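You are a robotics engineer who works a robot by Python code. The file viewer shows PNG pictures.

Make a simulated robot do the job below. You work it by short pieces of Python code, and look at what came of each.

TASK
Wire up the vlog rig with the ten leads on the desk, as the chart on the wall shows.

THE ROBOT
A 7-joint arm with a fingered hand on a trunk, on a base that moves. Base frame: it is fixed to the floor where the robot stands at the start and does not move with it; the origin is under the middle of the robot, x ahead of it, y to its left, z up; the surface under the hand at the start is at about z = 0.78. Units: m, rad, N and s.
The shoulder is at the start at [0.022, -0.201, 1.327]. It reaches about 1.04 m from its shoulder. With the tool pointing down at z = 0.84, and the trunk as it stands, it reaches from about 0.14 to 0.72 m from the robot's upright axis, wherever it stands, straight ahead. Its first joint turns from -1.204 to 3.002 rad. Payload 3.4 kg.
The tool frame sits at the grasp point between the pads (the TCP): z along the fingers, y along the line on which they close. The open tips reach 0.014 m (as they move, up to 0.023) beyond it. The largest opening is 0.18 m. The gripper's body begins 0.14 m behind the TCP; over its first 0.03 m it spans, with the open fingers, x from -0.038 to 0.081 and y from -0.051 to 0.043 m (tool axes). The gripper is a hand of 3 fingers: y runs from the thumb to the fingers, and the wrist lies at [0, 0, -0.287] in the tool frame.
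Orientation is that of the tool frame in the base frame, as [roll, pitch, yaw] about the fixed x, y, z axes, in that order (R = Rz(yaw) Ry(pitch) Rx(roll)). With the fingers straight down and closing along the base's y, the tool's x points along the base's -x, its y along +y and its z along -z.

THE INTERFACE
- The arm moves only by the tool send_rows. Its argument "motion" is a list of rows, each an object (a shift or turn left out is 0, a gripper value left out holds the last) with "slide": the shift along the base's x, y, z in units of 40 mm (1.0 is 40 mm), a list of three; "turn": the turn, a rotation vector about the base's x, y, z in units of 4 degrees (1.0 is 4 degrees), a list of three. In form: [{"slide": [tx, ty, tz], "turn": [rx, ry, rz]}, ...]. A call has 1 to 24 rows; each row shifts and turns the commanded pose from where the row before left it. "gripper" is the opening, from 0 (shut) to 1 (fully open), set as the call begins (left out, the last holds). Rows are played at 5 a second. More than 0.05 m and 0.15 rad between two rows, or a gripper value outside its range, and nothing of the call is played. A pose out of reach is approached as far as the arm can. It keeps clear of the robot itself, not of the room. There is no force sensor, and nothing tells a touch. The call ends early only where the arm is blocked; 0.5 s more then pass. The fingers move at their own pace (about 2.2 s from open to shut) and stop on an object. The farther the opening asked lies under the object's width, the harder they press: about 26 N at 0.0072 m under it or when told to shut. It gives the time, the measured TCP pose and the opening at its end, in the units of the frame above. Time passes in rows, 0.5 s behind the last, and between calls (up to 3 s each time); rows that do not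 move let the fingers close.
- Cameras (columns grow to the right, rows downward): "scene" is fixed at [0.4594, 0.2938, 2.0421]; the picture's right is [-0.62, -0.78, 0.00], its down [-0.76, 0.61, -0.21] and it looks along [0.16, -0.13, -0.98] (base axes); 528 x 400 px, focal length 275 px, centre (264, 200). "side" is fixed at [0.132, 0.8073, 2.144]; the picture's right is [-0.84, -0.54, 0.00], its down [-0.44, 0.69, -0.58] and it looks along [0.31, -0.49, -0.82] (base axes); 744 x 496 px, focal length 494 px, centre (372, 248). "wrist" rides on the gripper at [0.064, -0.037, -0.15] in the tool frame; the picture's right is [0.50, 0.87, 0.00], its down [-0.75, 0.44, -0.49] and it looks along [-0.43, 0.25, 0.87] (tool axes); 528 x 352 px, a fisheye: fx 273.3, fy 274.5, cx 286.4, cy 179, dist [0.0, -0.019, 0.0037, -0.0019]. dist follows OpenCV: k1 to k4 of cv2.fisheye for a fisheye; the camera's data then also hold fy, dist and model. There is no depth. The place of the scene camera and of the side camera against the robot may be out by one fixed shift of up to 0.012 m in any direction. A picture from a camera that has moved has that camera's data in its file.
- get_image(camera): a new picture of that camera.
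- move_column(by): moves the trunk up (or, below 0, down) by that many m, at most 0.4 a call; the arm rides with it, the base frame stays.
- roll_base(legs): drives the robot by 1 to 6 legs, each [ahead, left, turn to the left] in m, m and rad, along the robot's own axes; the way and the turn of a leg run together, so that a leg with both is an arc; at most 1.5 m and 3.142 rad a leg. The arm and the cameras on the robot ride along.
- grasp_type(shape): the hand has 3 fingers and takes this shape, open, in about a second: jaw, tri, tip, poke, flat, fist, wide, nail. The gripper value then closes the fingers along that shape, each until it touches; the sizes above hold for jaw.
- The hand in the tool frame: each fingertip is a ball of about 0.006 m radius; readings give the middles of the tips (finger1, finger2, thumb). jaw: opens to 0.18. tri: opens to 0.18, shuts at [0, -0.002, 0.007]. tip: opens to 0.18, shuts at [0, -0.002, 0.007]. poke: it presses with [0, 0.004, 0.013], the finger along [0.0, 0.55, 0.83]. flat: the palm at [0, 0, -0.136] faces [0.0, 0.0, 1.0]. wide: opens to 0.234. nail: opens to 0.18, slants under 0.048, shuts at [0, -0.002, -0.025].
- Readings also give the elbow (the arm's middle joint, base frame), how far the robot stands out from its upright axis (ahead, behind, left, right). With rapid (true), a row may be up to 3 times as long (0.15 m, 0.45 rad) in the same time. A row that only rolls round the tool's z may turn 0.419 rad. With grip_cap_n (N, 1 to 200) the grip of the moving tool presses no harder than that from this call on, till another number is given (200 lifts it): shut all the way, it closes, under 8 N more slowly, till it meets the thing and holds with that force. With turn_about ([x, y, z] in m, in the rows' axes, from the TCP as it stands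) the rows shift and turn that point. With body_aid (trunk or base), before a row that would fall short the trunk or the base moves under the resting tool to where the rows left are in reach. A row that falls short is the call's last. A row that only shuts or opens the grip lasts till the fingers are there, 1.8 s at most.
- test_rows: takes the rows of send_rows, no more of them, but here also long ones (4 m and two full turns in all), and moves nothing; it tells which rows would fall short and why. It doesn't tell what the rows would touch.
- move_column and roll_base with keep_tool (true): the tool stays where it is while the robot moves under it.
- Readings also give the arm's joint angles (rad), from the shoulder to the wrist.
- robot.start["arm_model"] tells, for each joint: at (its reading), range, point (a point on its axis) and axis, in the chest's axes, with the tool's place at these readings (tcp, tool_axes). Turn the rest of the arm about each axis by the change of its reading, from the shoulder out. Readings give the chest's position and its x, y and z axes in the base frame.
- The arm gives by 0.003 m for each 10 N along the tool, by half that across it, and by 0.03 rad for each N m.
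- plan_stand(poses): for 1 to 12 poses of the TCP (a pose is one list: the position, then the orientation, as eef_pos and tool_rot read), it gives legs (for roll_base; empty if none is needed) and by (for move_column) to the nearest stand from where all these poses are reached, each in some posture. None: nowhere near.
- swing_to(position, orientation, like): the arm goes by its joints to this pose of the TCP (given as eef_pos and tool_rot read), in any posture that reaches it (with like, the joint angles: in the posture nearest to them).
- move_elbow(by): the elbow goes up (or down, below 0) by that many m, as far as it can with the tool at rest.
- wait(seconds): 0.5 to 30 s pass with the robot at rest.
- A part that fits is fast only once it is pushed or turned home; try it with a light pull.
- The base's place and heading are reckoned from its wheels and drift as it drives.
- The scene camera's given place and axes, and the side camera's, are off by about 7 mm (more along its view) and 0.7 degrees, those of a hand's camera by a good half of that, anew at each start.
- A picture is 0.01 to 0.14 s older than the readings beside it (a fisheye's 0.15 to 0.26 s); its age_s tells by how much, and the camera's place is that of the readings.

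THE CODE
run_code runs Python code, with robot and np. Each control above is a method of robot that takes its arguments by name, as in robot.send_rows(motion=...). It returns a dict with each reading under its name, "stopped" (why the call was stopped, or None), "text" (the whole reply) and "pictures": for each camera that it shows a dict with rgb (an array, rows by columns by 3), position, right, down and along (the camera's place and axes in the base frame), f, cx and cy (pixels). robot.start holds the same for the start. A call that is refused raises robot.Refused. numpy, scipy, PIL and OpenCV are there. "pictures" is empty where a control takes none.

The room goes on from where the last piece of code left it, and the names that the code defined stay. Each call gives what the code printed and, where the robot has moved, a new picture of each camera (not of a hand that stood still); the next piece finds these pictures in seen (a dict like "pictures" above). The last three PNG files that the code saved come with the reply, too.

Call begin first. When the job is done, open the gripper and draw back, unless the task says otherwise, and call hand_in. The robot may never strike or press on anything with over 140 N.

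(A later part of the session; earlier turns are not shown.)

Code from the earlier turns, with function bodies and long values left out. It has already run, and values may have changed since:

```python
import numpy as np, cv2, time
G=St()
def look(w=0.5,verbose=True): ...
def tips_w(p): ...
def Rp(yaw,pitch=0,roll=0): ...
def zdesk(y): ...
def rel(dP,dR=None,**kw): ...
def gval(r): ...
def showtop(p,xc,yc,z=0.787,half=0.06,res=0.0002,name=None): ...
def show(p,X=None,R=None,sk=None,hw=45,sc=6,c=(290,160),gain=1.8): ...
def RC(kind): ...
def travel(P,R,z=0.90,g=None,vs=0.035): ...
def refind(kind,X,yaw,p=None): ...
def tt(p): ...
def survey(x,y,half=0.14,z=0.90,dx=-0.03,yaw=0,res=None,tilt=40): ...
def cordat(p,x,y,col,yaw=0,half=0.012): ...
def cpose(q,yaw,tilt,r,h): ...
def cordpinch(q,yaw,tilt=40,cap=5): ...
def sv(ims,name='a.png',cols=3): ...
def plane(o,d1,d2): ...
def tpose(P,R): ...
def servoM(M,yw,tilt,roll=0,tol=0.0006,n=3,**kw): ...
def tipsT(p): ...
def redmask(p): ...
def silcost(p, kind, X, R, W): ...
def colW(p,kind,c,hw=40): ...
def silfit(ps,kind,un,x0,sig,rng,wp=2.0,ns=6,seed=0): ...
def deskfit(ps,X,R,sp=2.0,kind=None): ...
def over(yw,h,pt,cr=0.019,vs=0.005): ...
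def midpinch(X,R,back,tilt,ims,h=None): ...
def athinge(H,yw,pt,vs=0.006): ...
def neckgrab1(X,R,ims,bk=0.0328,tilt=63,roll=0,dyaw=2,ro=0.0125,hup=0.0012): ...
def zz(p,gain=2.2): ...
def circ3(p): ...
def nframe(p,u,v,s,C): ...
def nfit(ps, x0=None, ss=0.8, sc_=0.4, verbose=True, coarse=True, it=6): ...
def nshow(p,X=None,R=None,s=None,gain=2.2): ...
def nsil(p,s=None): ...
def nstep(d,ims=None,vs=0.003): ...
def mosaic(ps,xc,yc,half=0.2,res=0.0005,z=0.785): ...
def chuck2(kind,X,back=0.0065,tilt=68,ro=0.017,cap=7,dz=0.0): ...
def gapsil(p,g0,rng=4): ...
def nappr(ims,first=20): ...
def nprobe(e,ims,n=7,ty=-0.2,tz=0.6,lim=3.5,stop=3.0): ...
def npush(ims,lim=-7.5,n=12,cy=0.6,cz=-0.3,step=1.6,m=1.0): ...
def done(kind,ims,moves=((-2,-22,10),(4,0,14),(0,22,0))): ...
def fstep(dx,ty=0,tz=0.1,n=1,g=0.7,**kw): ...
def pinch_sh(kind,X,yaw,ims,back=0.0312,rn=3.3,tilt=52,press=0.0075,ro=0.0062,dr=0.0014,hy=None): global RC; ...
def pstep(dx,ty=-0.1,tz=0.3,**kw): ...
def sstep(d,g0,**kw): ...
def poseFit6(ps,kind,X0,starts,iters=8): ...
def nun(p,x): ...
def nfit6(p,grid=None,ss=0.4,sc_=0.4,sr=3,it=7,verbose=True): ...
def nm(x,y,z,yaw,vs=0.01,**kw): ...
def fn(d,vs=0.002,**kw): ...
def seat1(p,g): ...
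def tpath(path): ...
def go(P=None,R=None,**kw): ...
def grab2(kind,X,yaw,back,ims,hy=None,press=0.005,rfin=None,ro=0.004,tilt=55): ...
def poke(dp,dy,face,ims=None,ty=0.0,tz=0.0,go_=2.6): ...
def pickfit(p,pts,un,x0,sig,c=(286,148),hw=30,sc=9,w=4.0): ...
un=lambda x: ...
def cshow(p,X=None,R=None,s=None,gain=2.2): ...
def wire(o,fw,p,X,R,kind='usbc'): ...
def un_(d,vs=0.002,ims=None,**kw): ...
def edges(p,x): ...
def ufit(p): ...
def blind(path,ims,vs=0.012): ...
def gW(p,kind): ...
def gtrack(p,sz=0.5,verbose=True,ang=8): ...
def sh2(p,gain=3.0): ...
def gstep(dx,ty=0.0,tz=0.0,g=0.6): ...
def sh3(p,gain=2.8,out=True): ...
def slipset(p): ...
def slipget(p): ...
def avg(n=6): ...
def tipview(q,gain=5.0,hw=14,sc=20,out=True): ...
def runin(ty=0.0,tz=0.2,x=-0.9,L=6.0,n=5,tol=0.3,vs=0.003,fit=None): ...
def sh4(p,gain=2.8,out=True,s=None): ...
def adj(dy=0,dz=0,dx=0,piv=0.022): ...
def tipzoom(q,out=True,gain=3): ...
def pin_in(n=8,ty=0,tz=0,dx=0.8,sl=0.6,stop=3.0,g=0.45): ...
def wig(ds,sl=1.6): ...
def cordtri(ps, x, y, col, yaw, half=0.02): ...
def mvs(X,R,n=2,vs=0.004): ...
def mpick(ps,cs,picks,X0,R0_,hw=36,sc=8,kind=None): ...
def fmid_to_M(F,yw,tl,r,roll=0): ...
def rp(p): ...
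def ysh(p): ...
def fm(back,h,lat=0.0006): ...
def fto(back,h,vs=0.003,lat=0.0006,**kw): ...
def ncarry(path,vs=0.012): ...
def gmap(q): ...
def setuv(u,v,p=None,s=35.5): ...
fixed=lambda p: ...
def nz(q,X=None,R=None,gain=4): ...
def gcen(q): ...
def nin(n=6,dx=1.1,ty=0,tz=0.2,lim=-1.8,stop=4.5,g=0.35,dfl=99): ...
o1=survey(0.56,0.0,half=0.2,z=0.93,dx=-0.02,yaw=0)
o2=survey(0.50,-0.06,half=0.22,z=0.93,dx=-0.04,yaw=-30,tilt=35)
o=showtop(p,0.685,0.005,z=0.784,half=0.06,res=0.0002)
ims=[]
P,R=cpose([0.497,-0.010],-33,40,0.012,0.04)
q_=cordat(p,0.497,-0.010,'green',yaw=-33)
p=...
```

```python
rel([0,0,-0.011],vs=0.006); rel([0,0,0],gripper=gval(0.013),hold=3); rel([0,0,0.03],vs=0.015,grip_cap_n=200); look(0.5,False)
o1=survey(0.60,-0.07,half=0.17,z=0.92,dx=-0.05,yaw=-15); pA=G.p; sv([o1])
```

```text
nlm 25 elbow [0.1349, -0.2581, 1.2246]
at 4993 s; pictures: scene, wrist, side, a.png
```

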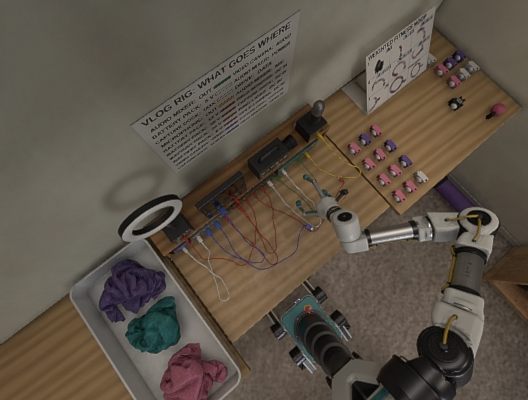

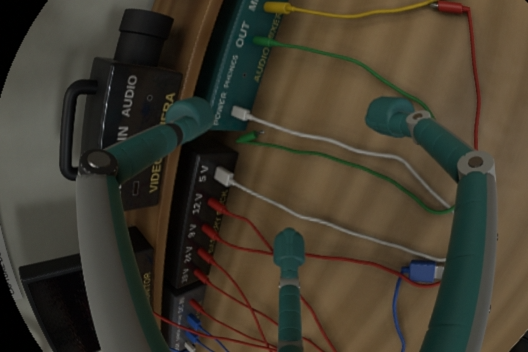

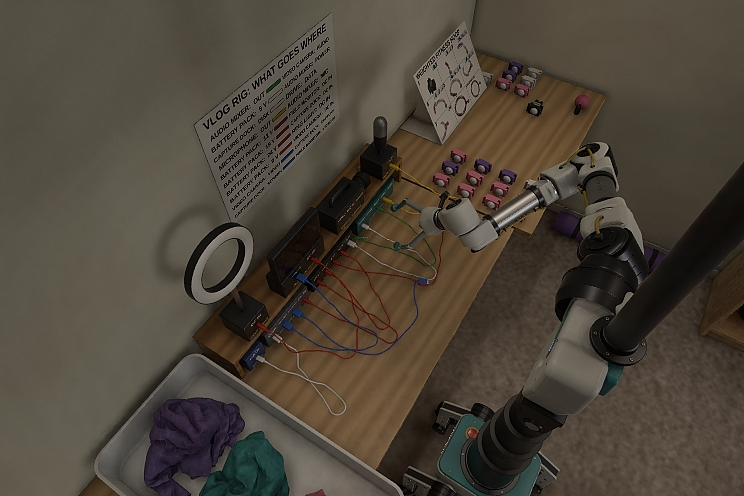

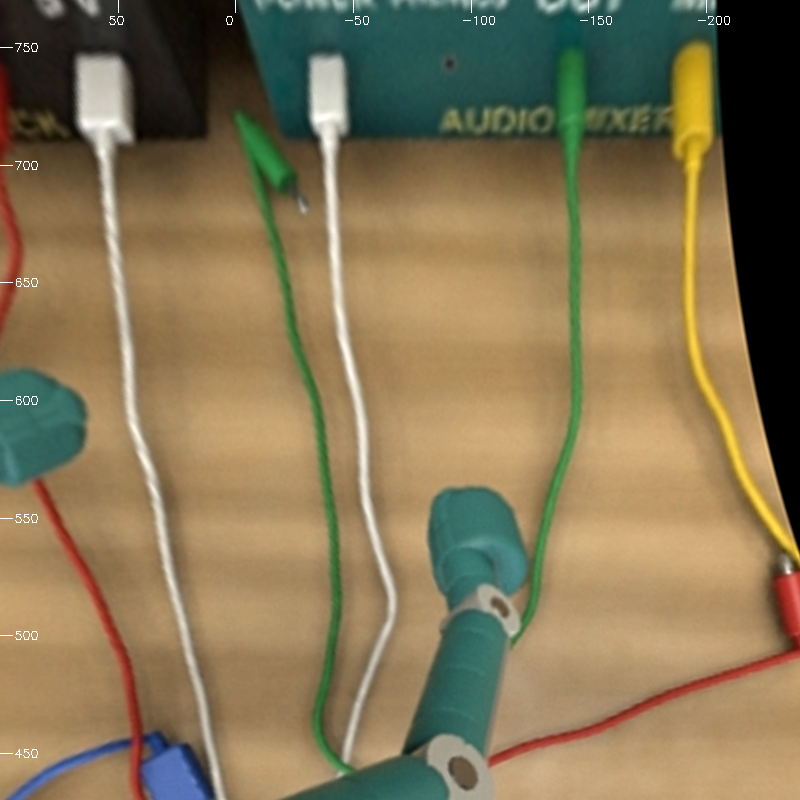

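```python
ims=[]; P,R=cpose([0.664,-0.016],-2,40,0.012,0.045); travel(P+[-0.005,0.004,0],R,z=0.89,g=gval(0.014)); p=look(0.5,False)
q_=cordat(p,0.660,-0.017,'green',yaw=12,half=0.008); print(q_,G.r['joint angles'])
p=cordpinch(q_,-2); ims.append(show(p,hw=90,sc=3,gain=2.4))
for d in [(0,0.004,0.005),(-0.03,0.004,0.0),(-0.035,0,0)]:
    rel(d,vs=0.006); p=look(0.5,False); print(tt(p),G.r['width']); ims.append(show(p,hw=90,sc=3,gain=2.4))
sv(ims,cols=2)
```

```text
cord off [nan nan nan]
[nan nan nan] [0.833, 0.995, -1.457, 1.791, 0.288, -0.853, -1.808]
Traceback (most recent call last):
  File "code27", line 4, in rel
    return go(G.P+np.array(dP),G.R if dR is None else dR@G.R,**kw)
  File "code512", line 3, in go
    e0=np.array(G.r['eef_pos']); P0=G.P.copy(); ok=_go0(P,R,**kw)
                                                   ~~~~^^^^^^^^^^
  File "code6", line 22, in go
    rows=rows_to(G.P,G.R,P,R,vs,vr)+[Z]*hold
         ~~~~~~~^^^^^^^^^^^^^^^^^^^
  File "code6", line 9, in rows_to
    n=max(1,int(np.ceil(max(np.linalg.norm(dP)/vs,np.linalg.norm(rv)/vr))))
            ~~~^^^^^^^^^^^^^^^^^^^^^^^^^^^^^^^^^^^^^^^^^^^^^^^^^^^^^^^^^^^
ValueError: cannot convert float NaN to integer
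at 4996 s; pictures: scene, wrist, side
```

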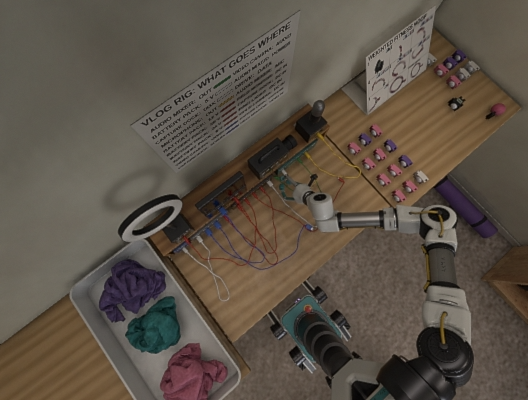

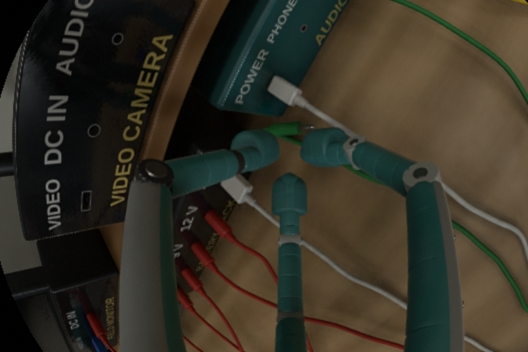

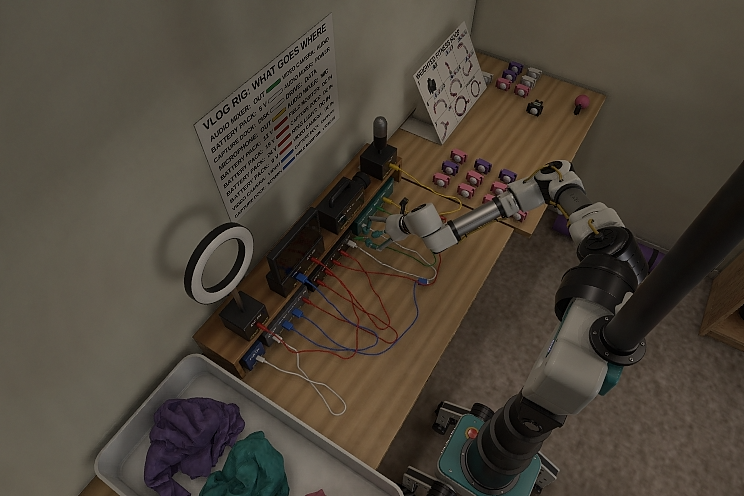

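```python
ims=[]; print(G.P,G.p['Pt'])
q_=cordat(pA,0.660,-0.017,'green',yaw=12,half=0.008); print(q_); assert np.isfinite(q_).all()
p=cordpinch(q_,-2); ims.append(show(p,hw=90,sc=3,gain=2.4))
for d in [(0,0.004,0.005),(-0.03,0.004,0.0),(-0.035,0,0)]:
    rel(d,vs=0.006); p=look(0.5,False); print(tt(p),G.r['width']); ims.append(show(p,hw=90,sc=3,gain=2.4))
sv(ims,cols=2)
```

```text
[ 0.6591 -0.012   0.8354] [ 0.6584 -0.0113  0.8337]
cord off [-1.4 -1.3 -1. ]
[ 0.6603 -0.0182  0.7834]
cordpinch w 0.0 [[5.0, -4.8, 5.8], [4.2, 4.2, 5.8], [10.7, -1.2, 10.2]]
[[4.0, 2.8, 8.5], [-3.7, 2.8, 7.8], [-0.0, -4.2, 8.9]] 0.0
[[4.0, 2.8, 8.5], [-3.6, 2.7, 9.4], [0.0, -4.2, 8.9]] 0.0
[[4.0, 2.8, 8.5], [-3.6, 2.7, 9.4], [0.0, -4.2, 8.9]] 0.0
at 5009 s; pictures: scene, wrist, side, a.png
```

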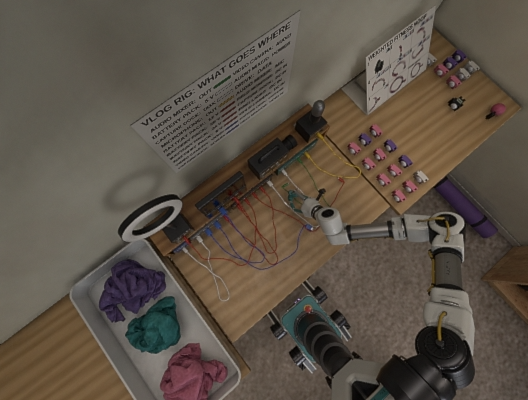

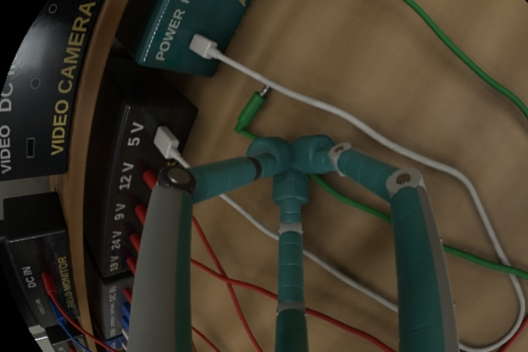

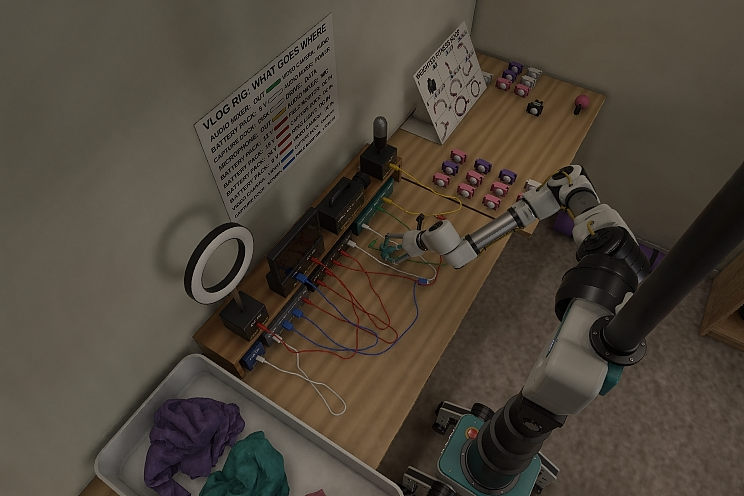

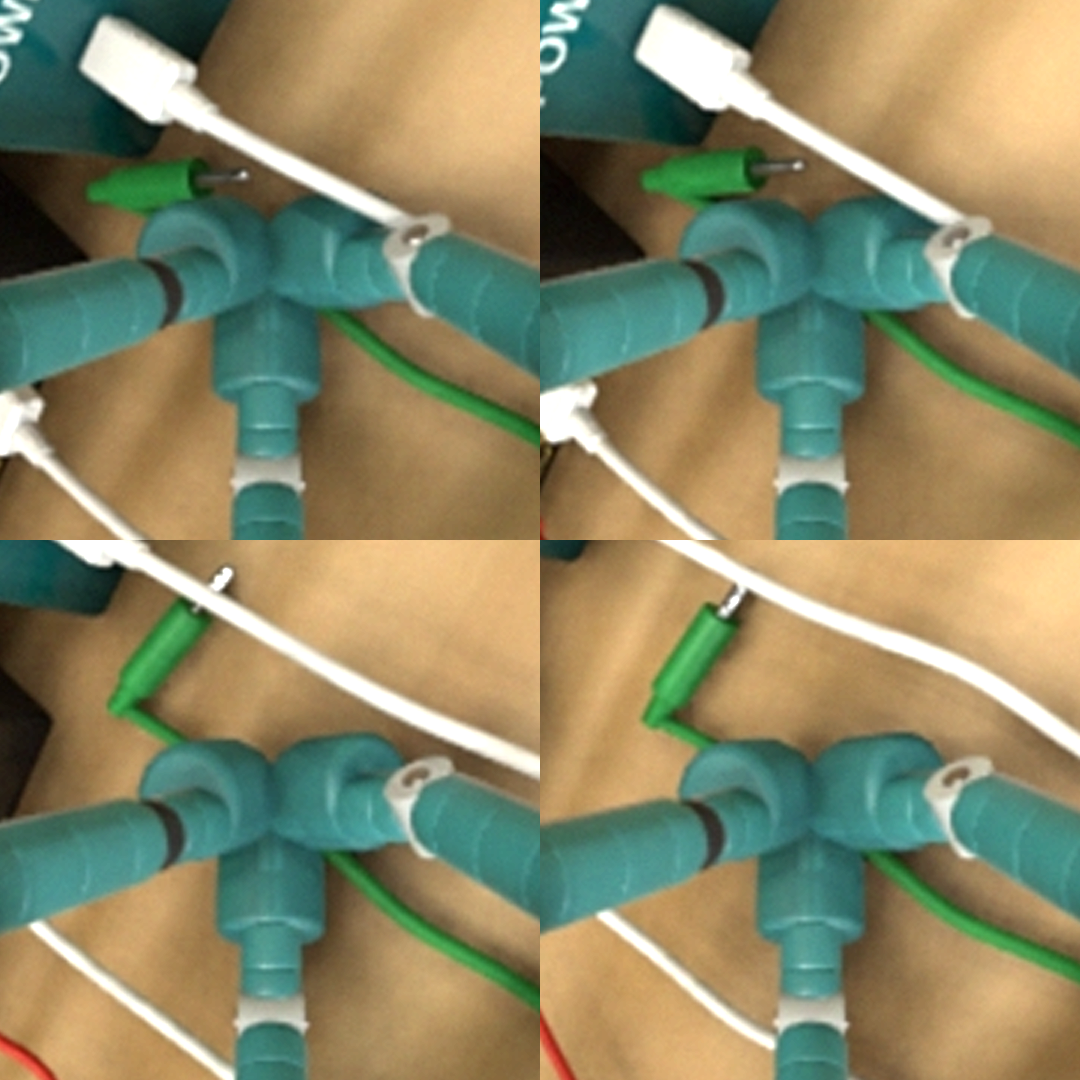

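```python
ims=[]
for d in [(0,0.014,0.0),(0,0,0.018),(0,0,0.02),(0,0,0.015)]:
    rel(d,vs=0.006); p=look(0.5,False); print(np.round(tips_w(p).mean(0)*1e3),tt(p),G.r['width']); ims.append(show(p,hw=90,sc=3,gain=2.4))
sv(ims,cols=2)
```

```text
[602.   3. 792.] [[4.0, 2.8, 8.5], [-3.6, 2.7, 9.4], [-0.0, -4.2, 8.9]] 0.0
[601.   2. 809.] [[4.0, 2.8, 8.5], [-3.8, 3.1, 7.1], [0.0, -4.2, 8.9]] 0.0
[600.   3. 829.] [[3.7, 3.2, 8.1], [-3.8, 3.1, 7.1], [0.1, -5.4, 8.6]] 0.0
[601.   3. 845.] [[3.7, 3.2, 8.1], [-3.8, 3.1, 7.1], [0.1, -5.4, 8.6]] 0.0
at 5019 s; pictures: scene, wrist, side, a.png
```

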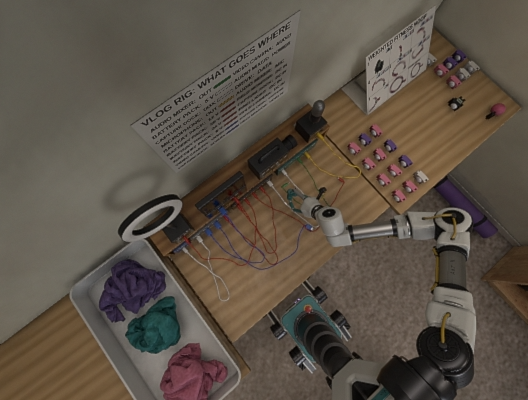

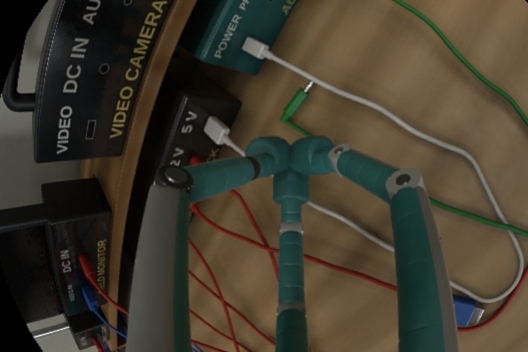

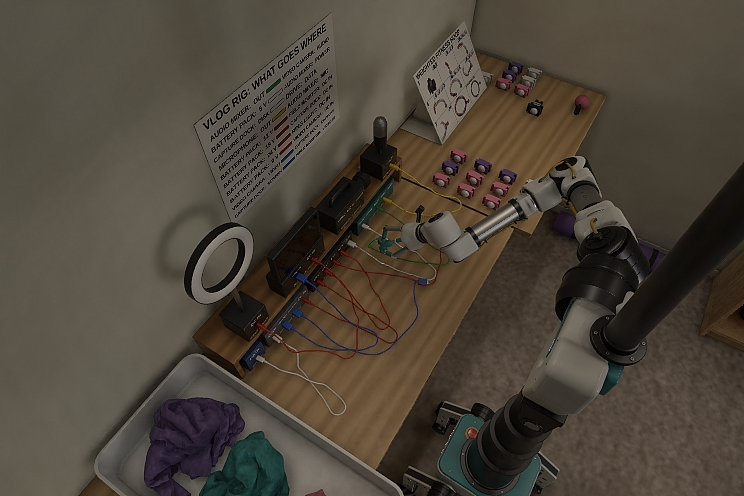

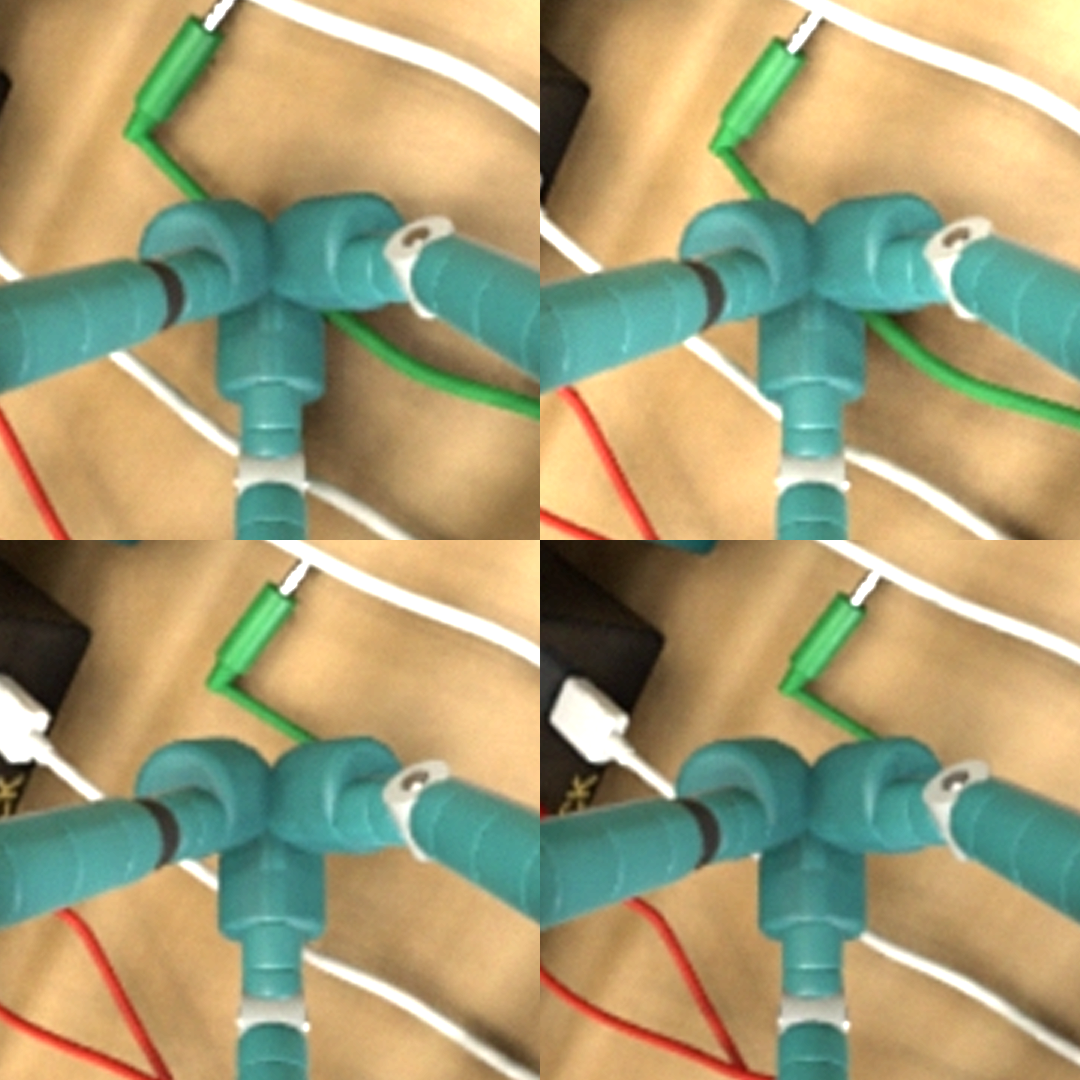

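```python
ims=[]; rel([-0.03,0.02,0.01],vs=0.012,gripper=gval(0.03),grip_cap_n=200); p=avg(3)
o=showtop(p,0.62,-0.015,z=0.784,half=0.08,res=0.0003); ims.append(o[:533,:533])
q_=cordat(p,0.625,-0.015,'green',yaw=12,half=0.016); print(q_); assert np.isfinite(q_).all()
P,R=cpose(q_,4,40,0.012,0.03); rel(P-p['Pt'],R@p['Rt'].T,vs=0.012,gripper=gval(0.013)); look(0.5,False)
p=cordpinch(q_,4)
for d in [(0,0.004,0.004),(-0.035,0.010,0.0),(-0.04,0.003,0)]:
    rel(d,vs=0.006); p=look(0.5,False); print(tt(p),G.r['width']); ims.append(show(p,hw=90,sc=3,gain=2.4)[:533,:533])
sv(ims,cols=2)
```

```text
cord off [13.3 12.7 11.8]
[ 0.6224 -0.0027  0.7834]
cordpinch w 0.0 [[3.4, -3.8, 5.9], [3.5, 6.3, 5.6], [9.4, 1.4, 9.8]]
[[5.6, 4.1, 9.0], [-4.8, 3.7, 8.9], [0.0, -2.5, 9.3]] 0.0
[[5.6, 4.1, 9.0], [-4.8, 3.7, 8.9], [0.0, -2.5, 9.3]] 0.0
[[5.6, 4.1, 9.0], [-4.8, 3.7, 8.9], [0.0, -2.5, 9.3]] 0.0
at 5036 s; pictures: scene, wrist, side, a.png
```

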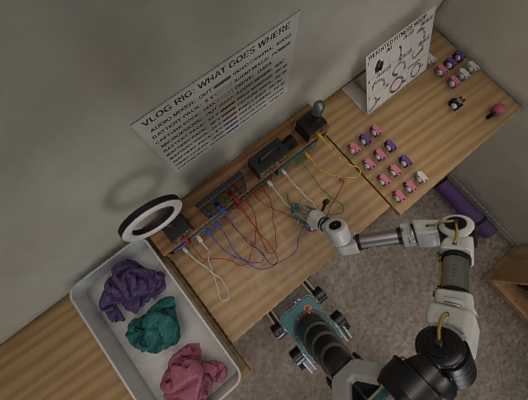

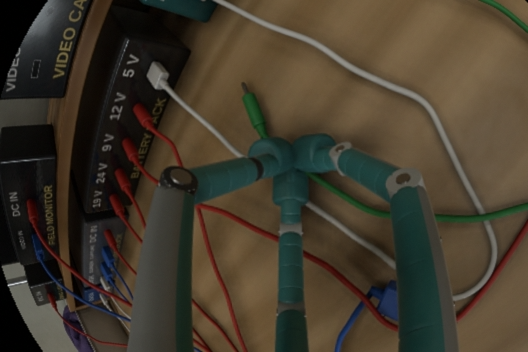

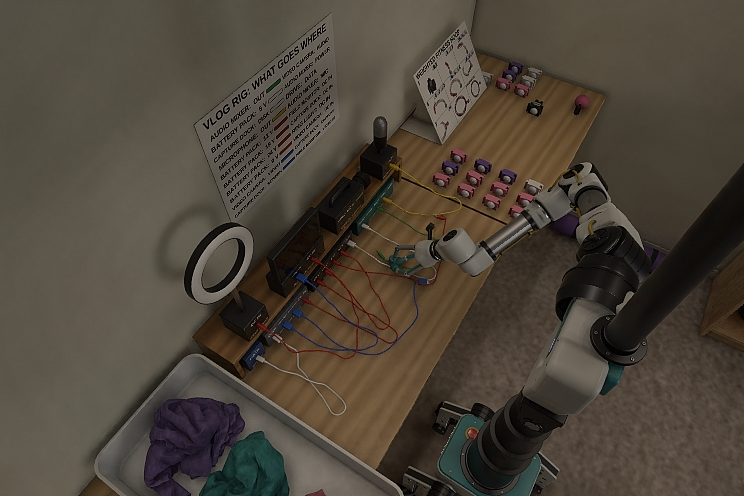

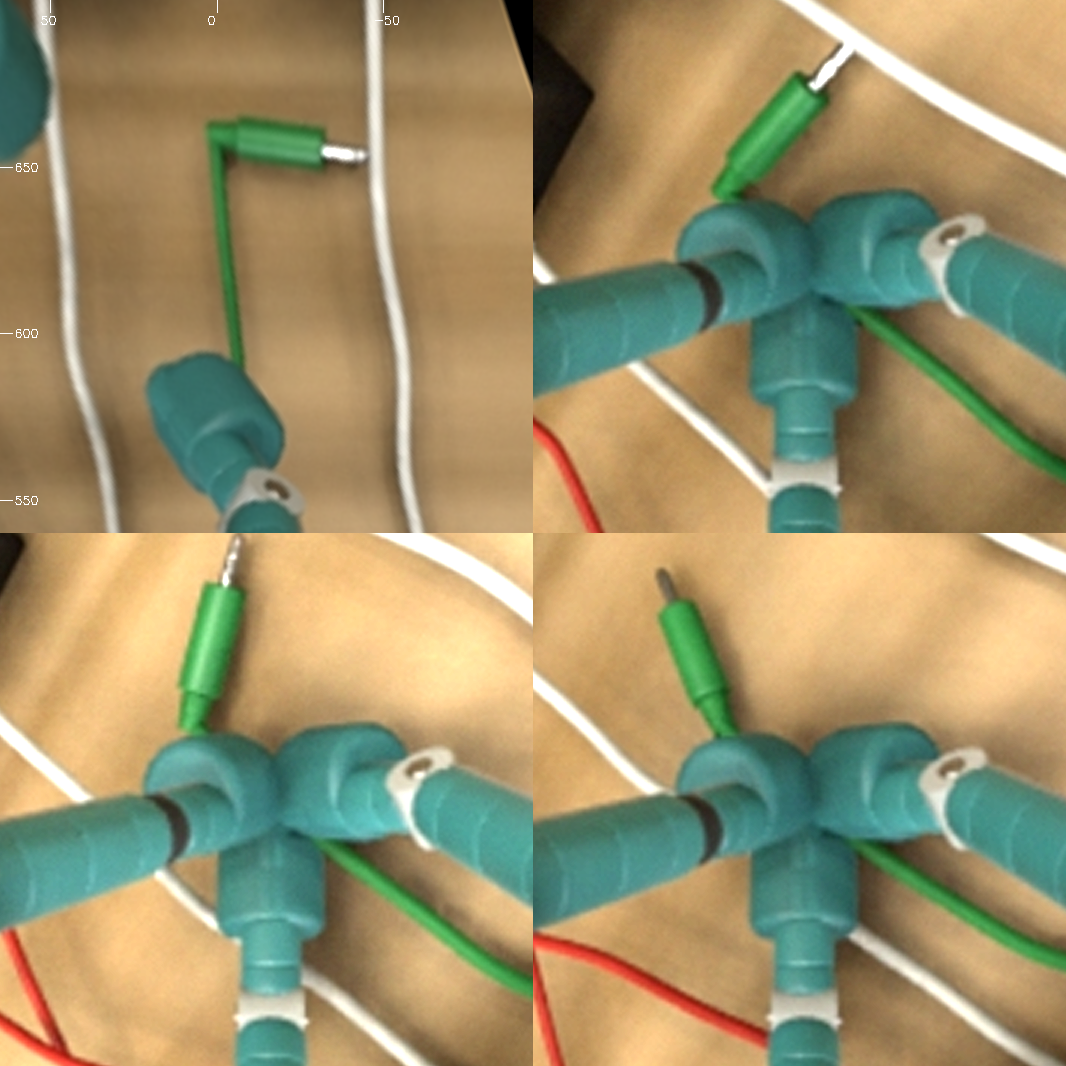

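```python
ims=[]
rel([-0.018,-0.012,0],vs=0.006); rel([0.0,-0.006,-0.003],vs=0.006); rel([0,0,0],gripper=gval(0.013),hold=3); rel([0,0,0.028],vs=0.012,gripper=gval(0.022),grip_cap_n=200); p=look(0.5,False)
rel([0.035,0,0.01],vs=0.012); p=avg(3); o=showtop(p,0.58,-0.01,z=0.786,half=0.07,res=0.0002); sv([o])
```

```text
at 5044 s; pictures: scene, wrist, side, a.png
```

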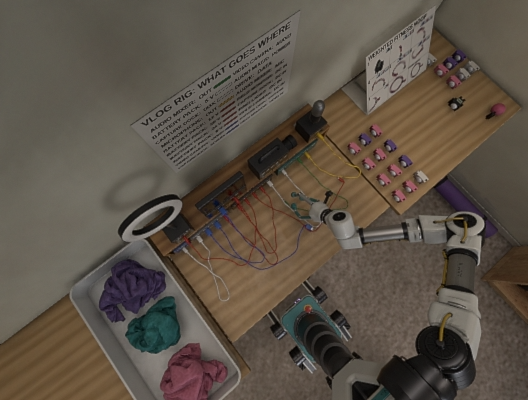

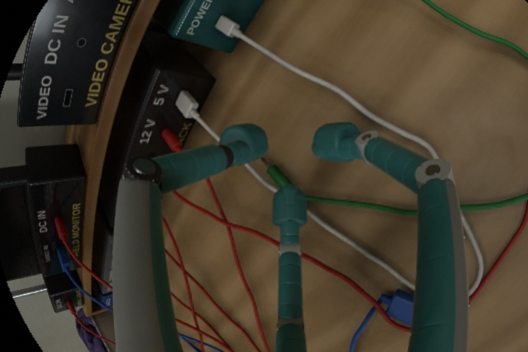

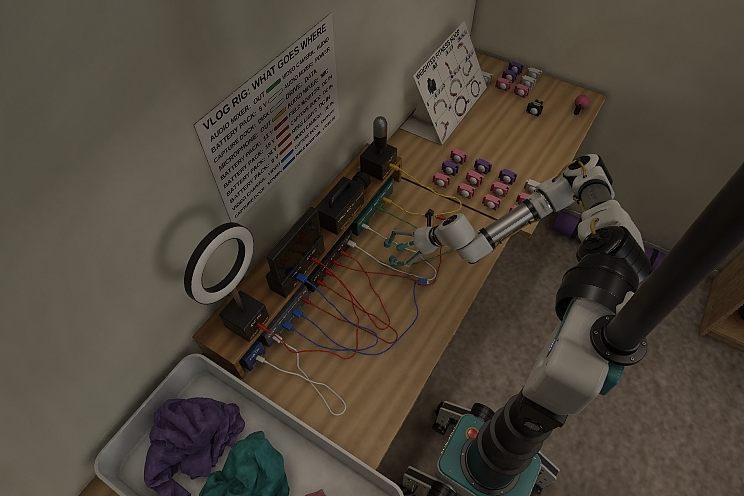

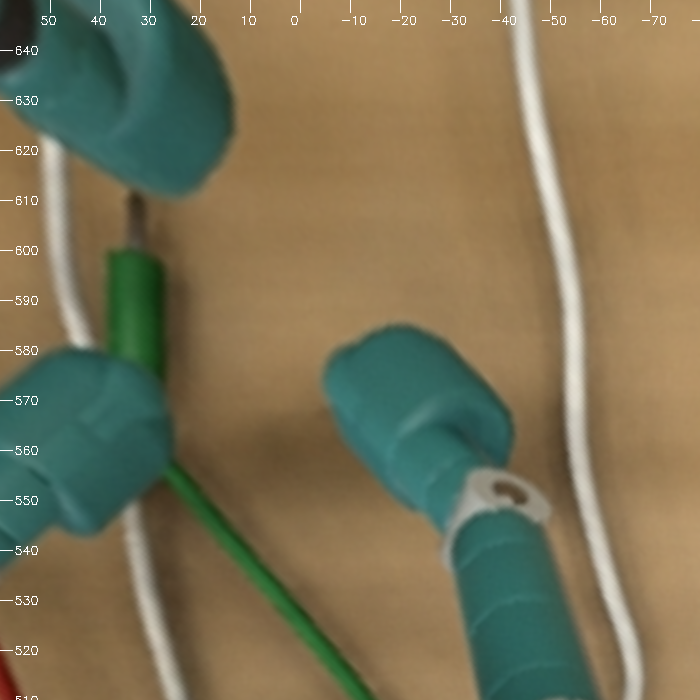

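```python
ims=[]; X,yaw=refind('aux',[0.598,0.033],0); zd=zdesk(0.03); Xp,Rq=X,Rp(yaw); tl=46; yw=yaw+2; r_=0.015
rel([0,0,0],gripper=gval(r_),grip_cap_n=200)
p=servoM(fmid_to_M(fm(-0.026,0.024,-0.0115),yw,tl,r_),yw,tl,tol=0.001,n=2,vs=0.008,vr=0.05)
p=servoM(fmid_to_M(fm(-0.026,0.0085,-0.0115),yw,tl,r_),yw,tl,tol=0.001,n=2,vs=0.005); rp(p); ims.append(show(p,Xp,Rq,hw=68,sc=4,gain=2.3))
p=fto(-0.017,0.0075,lat=-0.004); ims.append(show(p,Xp,Rq,hw=68,sc=4,gain=2.3))
p=fto(0.0,0.0075,lat=-0.0025); ims.append(show(p,Xp,Rq,hw=68,sc=4,gain=2.3))
p=fto(0.015,0.0075,lat=-0.0025); ims.append(show(p,Xp,Rq,hw=68,sc=4,gain=2.3))
sv(ims,cols=2)
```

```text
found [597.3  32.9 785.8] 0.2 cost 0.15 nlm 20
[[26.9, -25.2, 4.4], [26.4, 2.4, 2.6], [44.1, -10.4, 21.2]] [ 9.   7.2 25.9] [[14.6, 7.9, 6.9], [-13.0, 8.9, 8.4], [0.4, -16.5, 8.0]] 0.0177
[[16.8, -18.2, 3.6], [16.1, 9.3, 3.2], [33.9, -3.4, 20.5]] [ 8.2  7.8 25.1] [[14.6, 7.9, 6.9], [-13.0, 8.0, 7.4], [0.4, -16.5, 8.0]] 0.0174
[[0.7, -15.8, 3.7], [-0.3, 12.9, 2.6], [17.9, -1.0, 20.6]] [ 8.3  7.2 25.2] [[14.6, 7.9, 6.9], [-14.2, 8.7, 7.7], [0.4, -16.5, 8.0]] 0.017
[[-13.8, -17.7, 4.0], [-13.4, 9.2, 3.8], [3.4, -2.9, 20.8]] [ 8.6  8.4 25.4] [[14.6, 7.9, 6.9], [-12.3, 7.1, 8.0], [0.4, -16.5, 8.0]] 0.0169
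at 5060 s; pictures: scene, wrist, side, a.png
```

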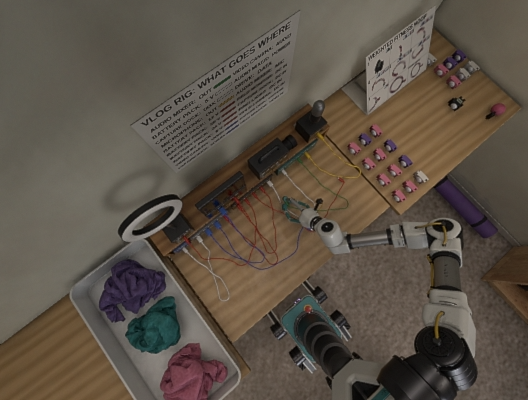

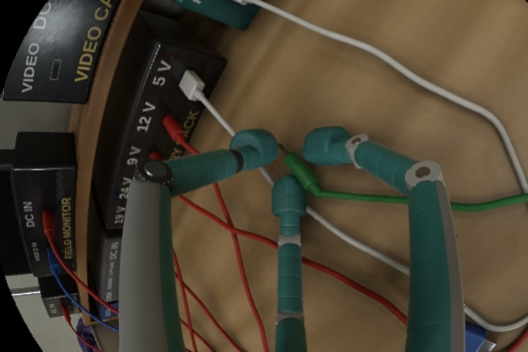

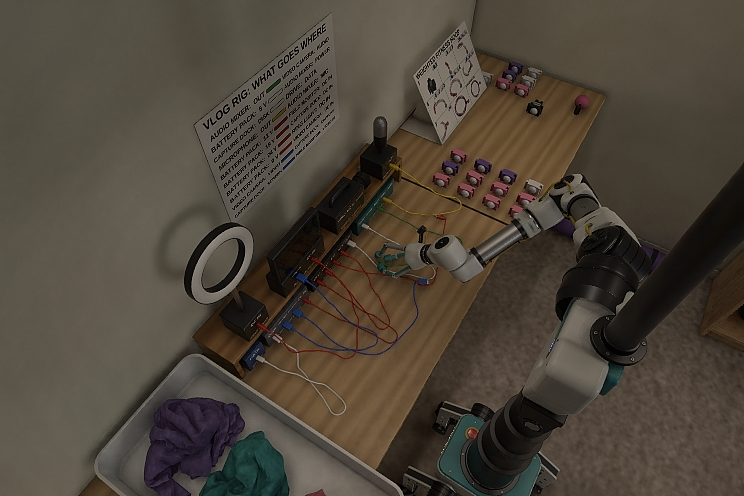

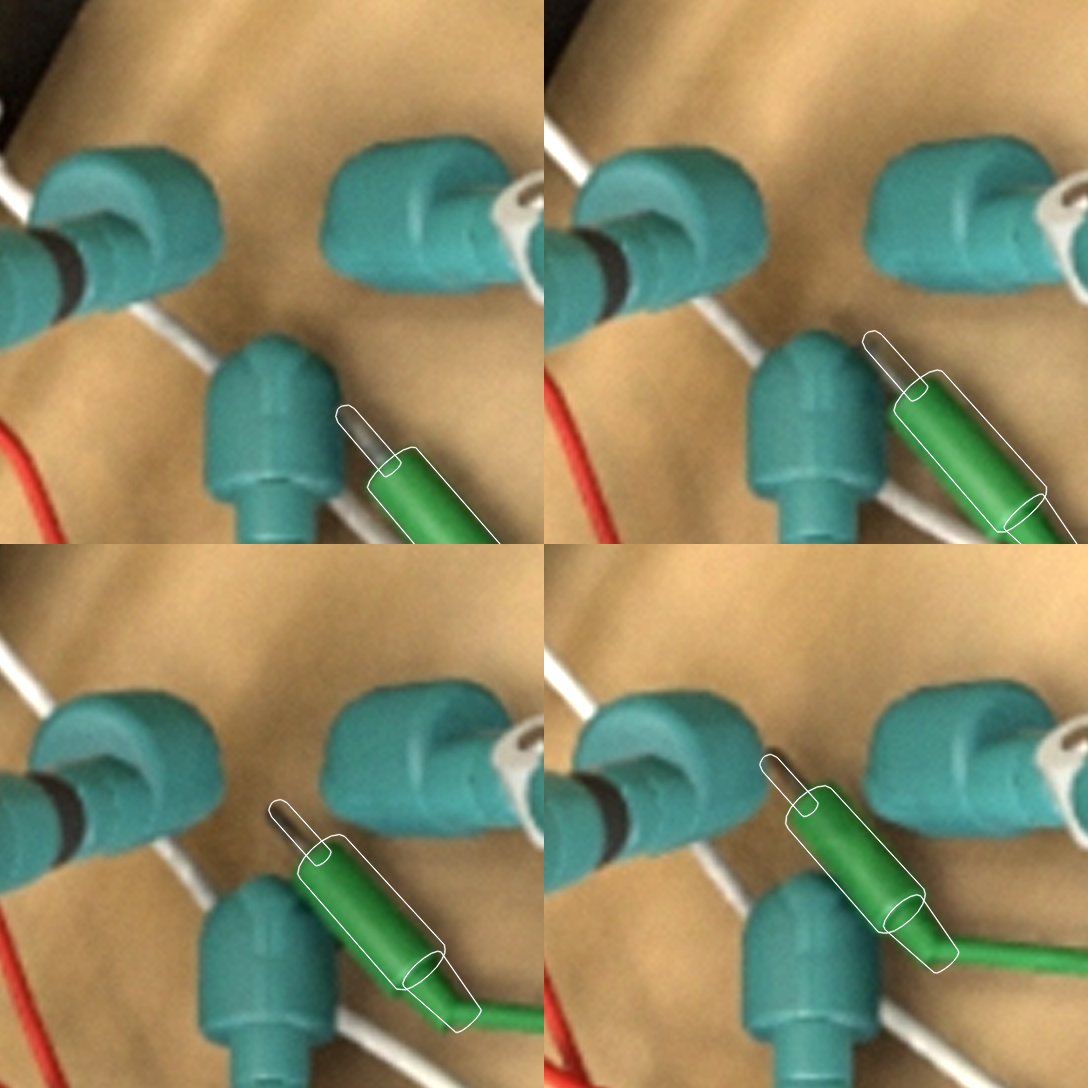

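```python
ims=[]
p=fto(0.016,0.0070,lat=-0.009); p=fto(0.016,0.0062,lat=-0.010); X,yaw=refind('aux',Xp+[0,-0.006,0],yaw); Xp,Rq=X,Rp(yaw); rp(p); ims.append(show(p,Xp,Rq,gain=2.3))
T=tips_w(p); d=fm(0.017,0.0048,-0.0012)-(T[0]+T[1])/2
rel(d*[1,1,1]+[0,0,-0.0012],vs=0.002,gripper=gval(RC('aux')-0.0018),hold=6,grip_cap_n=3); p=look(0.5,False); rp(p); ims.append(show(p,Xp,Rq,gain=2.3))
for k in range(2):
    rel([0,0,0.003],vs=0.003); p=look(0.5,False); rp(p)
ims.append(show(p,Xp,Rq,gain=2.3)); sv(ims,cols=3)
```

```text
[[-16.8, -20.9, 1.6], [-17.7, 5.1, 2.0], [1.2, -7.7, 18.2]] [ 6.2  6.6 22.8] [[13.0, 8.2, 6.2], [-13.1, 7.9, 5.9], [0.4, -16.5, 8.0]] 0.0174
[[-16.1, -23.1, 1.8], [-16.4, 2.8, 1.4], [1.8, -9.9, 18.4]] [ 6.4  6.  23. ] [[13.0, 8.2, 6.2], [-12.9, 8.0, 6.9], [0.4, -16.5, 8.0]] 0.0176
found [595.6  21.5 785.8] -11.3 cost 0.12 nlm 23
[[-11.8, -14.4, 1.8], [-17.2, 11.0, 1.4], [3.2, 2.2, 18.4]] [ 6.4  6.  23. ] [[13.0, 8.2, 6.2], [-12.9, 8.0, 6.9], [0.4, -16.5, 8.0]] 0.0176
[[-12.0, -11.6, 0.8], [-15.9, 8.0, 1.4], [-7.8, 1.1, 9.0]] [ 5.4  6.  13.6] [[11.2, 4.7, 6.6], [-8.7, 3.7, 6.7], [-0.1, -6.1, 6.0]] 0.0086
[[-11.8, -9.3, 3.3], [-16.4, 9.3, 4.0], [-9.1, 2.4, 12.1]] [ 7.9  8.6 16.7] [[10.4, 4.2, 7.3], [-8.7, 3.7, 6.7], [-0.3, -5.9, 5.1]] 0.0084
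[[-11.5, -10.0, 7.1], [-16.0, 8.6, 7.8], [-8.7, 1.7, 15.9]] [11.7 12.4 20.5] [[10.4, 4.2, 7.3], [-8.7, 3.7, 6.7], [-0.3, -5.9, 5.1]] 0.0084
at 5067 s; pictures: scene, wrist, side, a.png
```

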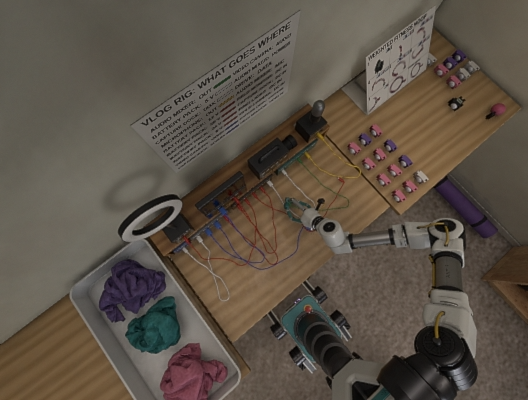

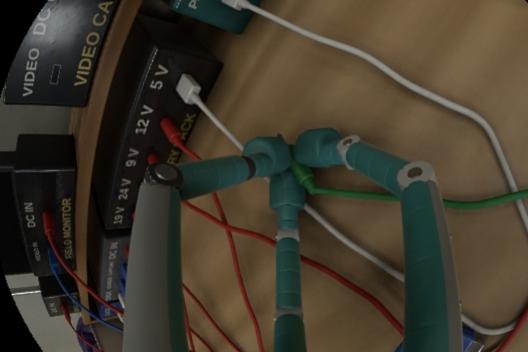

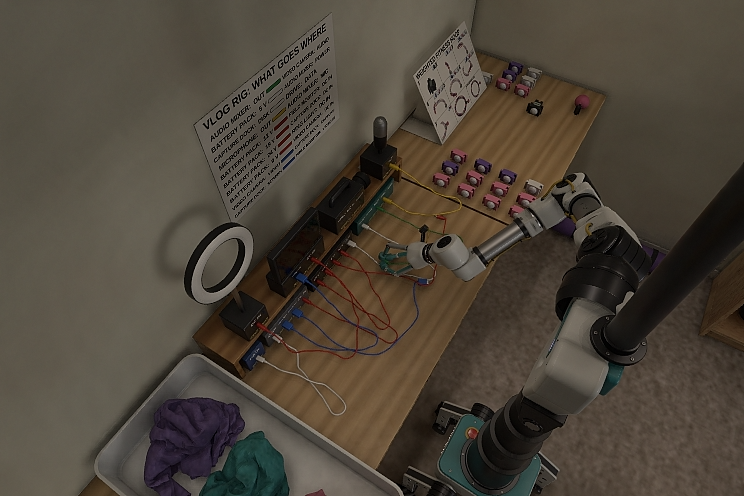

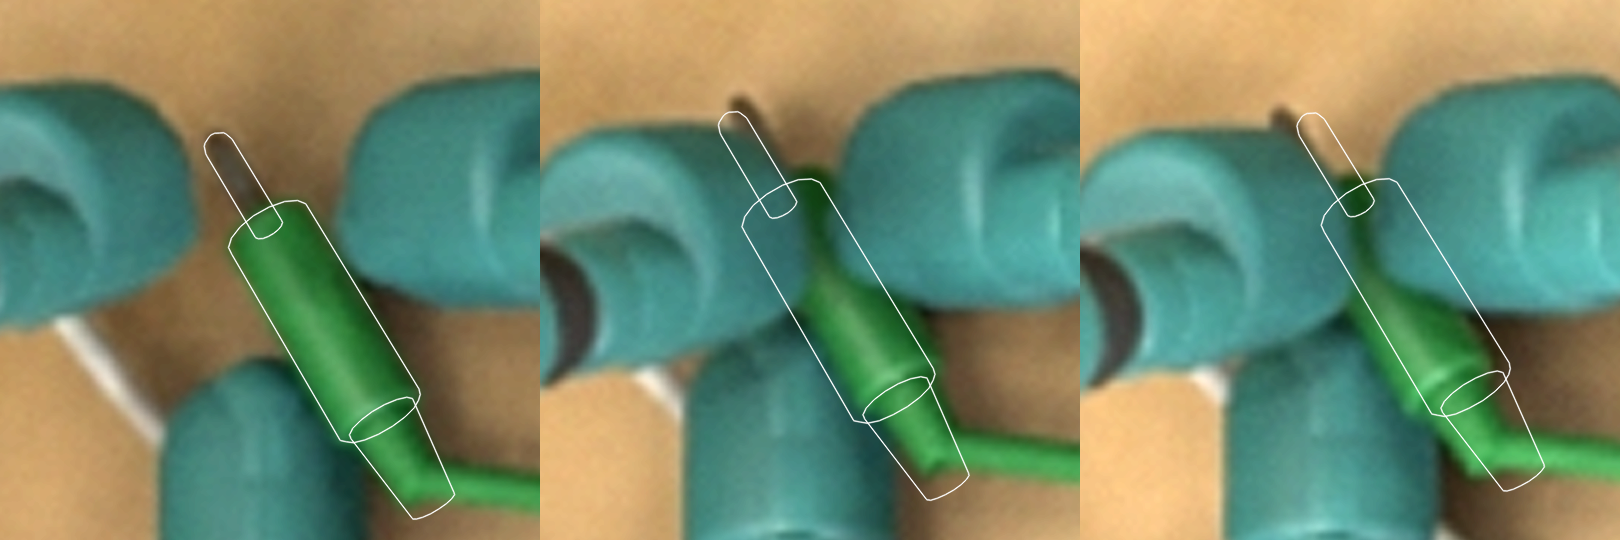

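```python
from PIL import Image
p=look(0.5,False)
print(G.r['eef_pos'],G.r['tool_rot'],tt(p),G.r['width'],p['nlm'])
a=np.clip(p['rgb'].astype(float)*1.5,0,255).astype(np.uint8)
Image.fromarray(cv2.resize(a,None,fx=3,fy=3,interpolation=cv2.INTER_CUBIC)).save('a.png')
print(np.round(tips_w(p)*1e3,1))
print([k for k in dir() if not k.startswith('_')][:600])
```

```text
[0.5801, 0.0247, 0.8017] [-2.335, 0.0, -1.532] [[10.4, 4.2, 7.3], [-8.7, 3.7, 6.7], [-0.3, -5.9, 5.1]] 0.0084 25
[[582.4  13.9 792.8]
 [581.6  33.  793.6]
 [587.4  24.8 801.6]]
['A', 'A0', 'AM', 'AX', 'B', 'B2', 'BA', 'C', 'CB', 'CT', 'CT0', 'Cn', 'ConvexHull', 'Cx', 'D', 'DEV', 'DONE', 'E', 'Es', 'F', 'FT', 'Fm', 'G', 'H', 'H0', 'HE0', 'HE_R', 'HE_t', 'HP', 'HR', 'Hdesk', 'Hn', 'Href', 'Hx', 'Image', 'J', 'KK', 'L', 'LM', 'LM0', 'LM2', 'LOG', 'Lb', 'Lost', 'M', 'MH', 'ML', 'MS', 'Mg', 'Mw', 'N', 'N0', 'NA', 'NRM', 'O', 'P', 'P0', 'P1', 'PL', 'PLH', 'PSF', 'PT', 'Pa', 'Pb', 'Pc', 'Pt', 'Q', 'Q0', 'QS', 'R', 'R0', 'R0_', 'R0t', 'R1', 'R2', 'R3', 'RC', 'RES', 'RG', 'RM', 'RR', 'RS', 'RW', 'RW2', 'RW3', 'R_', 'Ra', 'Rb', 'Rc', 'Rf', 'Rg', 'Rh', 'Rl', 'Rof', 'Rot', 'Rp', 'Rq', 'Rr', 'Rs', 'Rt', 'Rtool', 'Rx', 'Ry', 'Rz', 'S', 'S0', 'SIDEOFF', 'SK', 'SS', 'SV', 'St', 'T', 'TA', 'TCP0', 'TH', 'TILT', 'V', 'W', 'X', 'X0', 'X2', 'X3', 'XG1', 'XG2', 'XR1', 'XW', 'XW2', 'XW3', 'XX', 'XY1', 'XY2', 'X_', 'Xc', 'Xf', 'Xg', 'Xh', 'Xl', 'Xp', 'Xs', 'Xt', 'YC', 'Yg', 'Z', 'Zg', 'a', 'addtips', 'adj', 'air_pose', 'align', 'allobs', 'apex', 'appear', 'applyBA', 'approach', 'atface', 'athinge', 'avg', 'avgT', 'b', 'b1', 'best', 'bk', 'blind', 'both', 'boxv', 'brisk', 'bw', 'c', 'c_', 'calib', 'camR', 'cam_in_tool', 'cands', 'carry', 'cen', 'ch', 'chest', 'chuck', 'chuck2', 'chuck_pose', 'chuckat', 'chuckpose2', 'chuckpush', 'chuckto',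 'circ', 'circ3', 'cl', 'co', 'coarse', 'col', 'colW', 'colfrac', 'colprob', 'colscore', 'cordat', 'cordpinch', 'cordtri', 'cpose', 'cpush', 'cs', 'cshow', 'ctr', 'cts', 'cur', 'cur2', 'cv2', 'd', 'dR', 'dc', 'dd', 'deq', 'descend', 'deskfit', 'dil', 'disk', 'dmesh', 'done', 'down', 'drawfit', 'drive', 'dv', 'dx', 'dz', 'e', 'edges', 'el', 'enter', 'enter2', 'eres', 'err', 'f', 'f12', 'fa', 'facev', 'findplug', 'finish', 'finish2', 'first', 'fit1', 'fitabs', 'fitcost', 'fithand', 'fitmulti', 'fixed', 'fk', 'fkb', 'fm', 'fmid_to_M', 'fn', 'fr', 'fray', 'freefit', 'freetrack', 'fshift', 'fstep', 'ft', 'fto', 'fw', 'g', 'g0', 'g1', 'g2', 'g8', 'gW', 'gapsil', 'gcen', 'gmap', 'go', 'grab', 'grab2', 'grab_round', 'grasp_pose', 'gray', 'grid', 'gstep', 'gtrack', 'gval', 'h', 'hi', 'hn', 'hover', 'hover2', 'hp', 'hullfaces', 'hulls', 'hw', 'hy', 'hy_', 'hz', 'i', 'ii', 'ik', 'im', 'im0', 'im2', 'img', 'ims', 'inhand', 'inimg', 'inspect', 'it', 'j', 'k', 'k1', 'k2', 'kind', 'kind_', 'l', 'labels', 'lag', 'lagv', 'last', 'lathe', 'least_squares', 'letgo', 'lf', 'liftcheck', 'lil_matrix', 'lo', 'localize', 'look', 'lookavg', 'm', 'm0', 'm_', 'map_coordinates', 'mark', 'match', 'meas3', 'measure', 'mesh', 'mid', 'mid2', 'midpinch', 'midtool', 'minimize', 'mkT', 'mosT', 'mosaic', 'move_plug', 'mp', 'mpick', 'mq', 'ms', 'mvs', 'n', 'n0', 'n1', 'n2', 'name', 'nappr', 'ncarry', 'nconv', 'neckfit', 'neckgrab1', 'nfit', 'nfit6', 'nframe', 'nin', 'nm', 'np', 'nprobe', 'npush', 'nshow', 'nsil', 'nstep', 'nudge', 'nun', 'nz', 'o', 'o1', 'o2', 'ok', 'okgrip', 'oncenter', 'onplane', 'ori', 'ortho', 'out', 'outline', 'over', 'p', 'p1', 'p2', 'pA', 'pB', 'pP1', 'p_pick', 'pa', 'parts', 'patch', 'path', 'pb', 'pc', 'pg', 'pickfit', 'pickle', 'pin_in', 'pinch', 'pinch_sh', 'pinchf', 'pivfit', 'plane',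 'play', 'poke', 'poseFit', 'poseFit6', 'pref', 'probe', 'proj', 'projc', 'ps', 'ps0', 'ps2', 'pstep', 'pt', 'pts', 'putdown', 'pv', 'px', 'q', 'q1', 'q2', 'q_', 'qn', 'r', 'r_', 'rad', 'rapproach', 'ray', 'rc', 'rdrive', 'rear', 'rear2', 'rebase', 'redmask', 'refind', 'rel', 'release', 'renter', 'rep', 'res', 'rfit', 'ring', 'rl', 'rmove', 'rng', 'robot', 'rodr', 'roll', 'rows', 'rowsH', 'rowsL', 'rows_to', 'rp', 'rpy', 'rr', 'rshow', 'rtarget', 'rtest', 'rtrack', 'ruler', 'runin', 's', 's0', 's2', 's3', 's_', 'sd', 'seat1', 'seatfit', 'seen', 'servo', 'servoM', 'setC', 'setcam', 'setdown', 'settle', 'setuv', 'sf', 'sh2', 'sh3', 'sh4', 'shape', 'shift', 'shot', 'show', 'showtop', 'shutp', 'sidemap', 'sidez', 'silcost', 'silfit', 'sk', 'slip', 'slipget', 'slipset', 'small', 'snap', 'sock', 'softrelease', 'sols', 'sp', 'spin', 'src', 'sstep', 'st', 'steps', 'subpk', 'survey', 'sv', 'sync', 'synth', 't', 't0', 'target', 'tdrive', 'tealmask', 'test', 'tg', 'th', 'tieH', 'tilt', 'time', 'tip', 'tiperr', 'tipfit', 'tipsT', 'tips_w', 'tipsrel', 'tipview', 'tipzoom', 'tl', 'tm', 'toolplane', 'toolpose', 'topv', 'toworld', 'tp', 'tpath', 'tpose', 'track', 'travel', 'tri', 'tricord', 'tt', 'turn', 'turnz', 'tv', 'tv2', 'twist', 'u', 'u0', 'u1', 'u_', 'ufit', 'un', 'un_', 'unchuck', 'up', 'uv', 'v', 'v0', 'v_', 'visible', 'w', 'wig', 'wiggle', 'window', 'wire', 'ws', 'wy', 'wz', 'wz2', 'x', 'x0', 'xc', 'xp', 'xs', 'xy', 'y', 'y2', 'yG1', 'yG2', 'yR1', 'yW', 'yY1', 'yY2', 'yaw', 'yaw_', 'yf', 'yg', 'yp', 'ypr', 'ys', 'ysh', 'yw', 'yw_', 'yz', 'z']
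at 5068 s; pictures: scene, wrist, side, a.png
```

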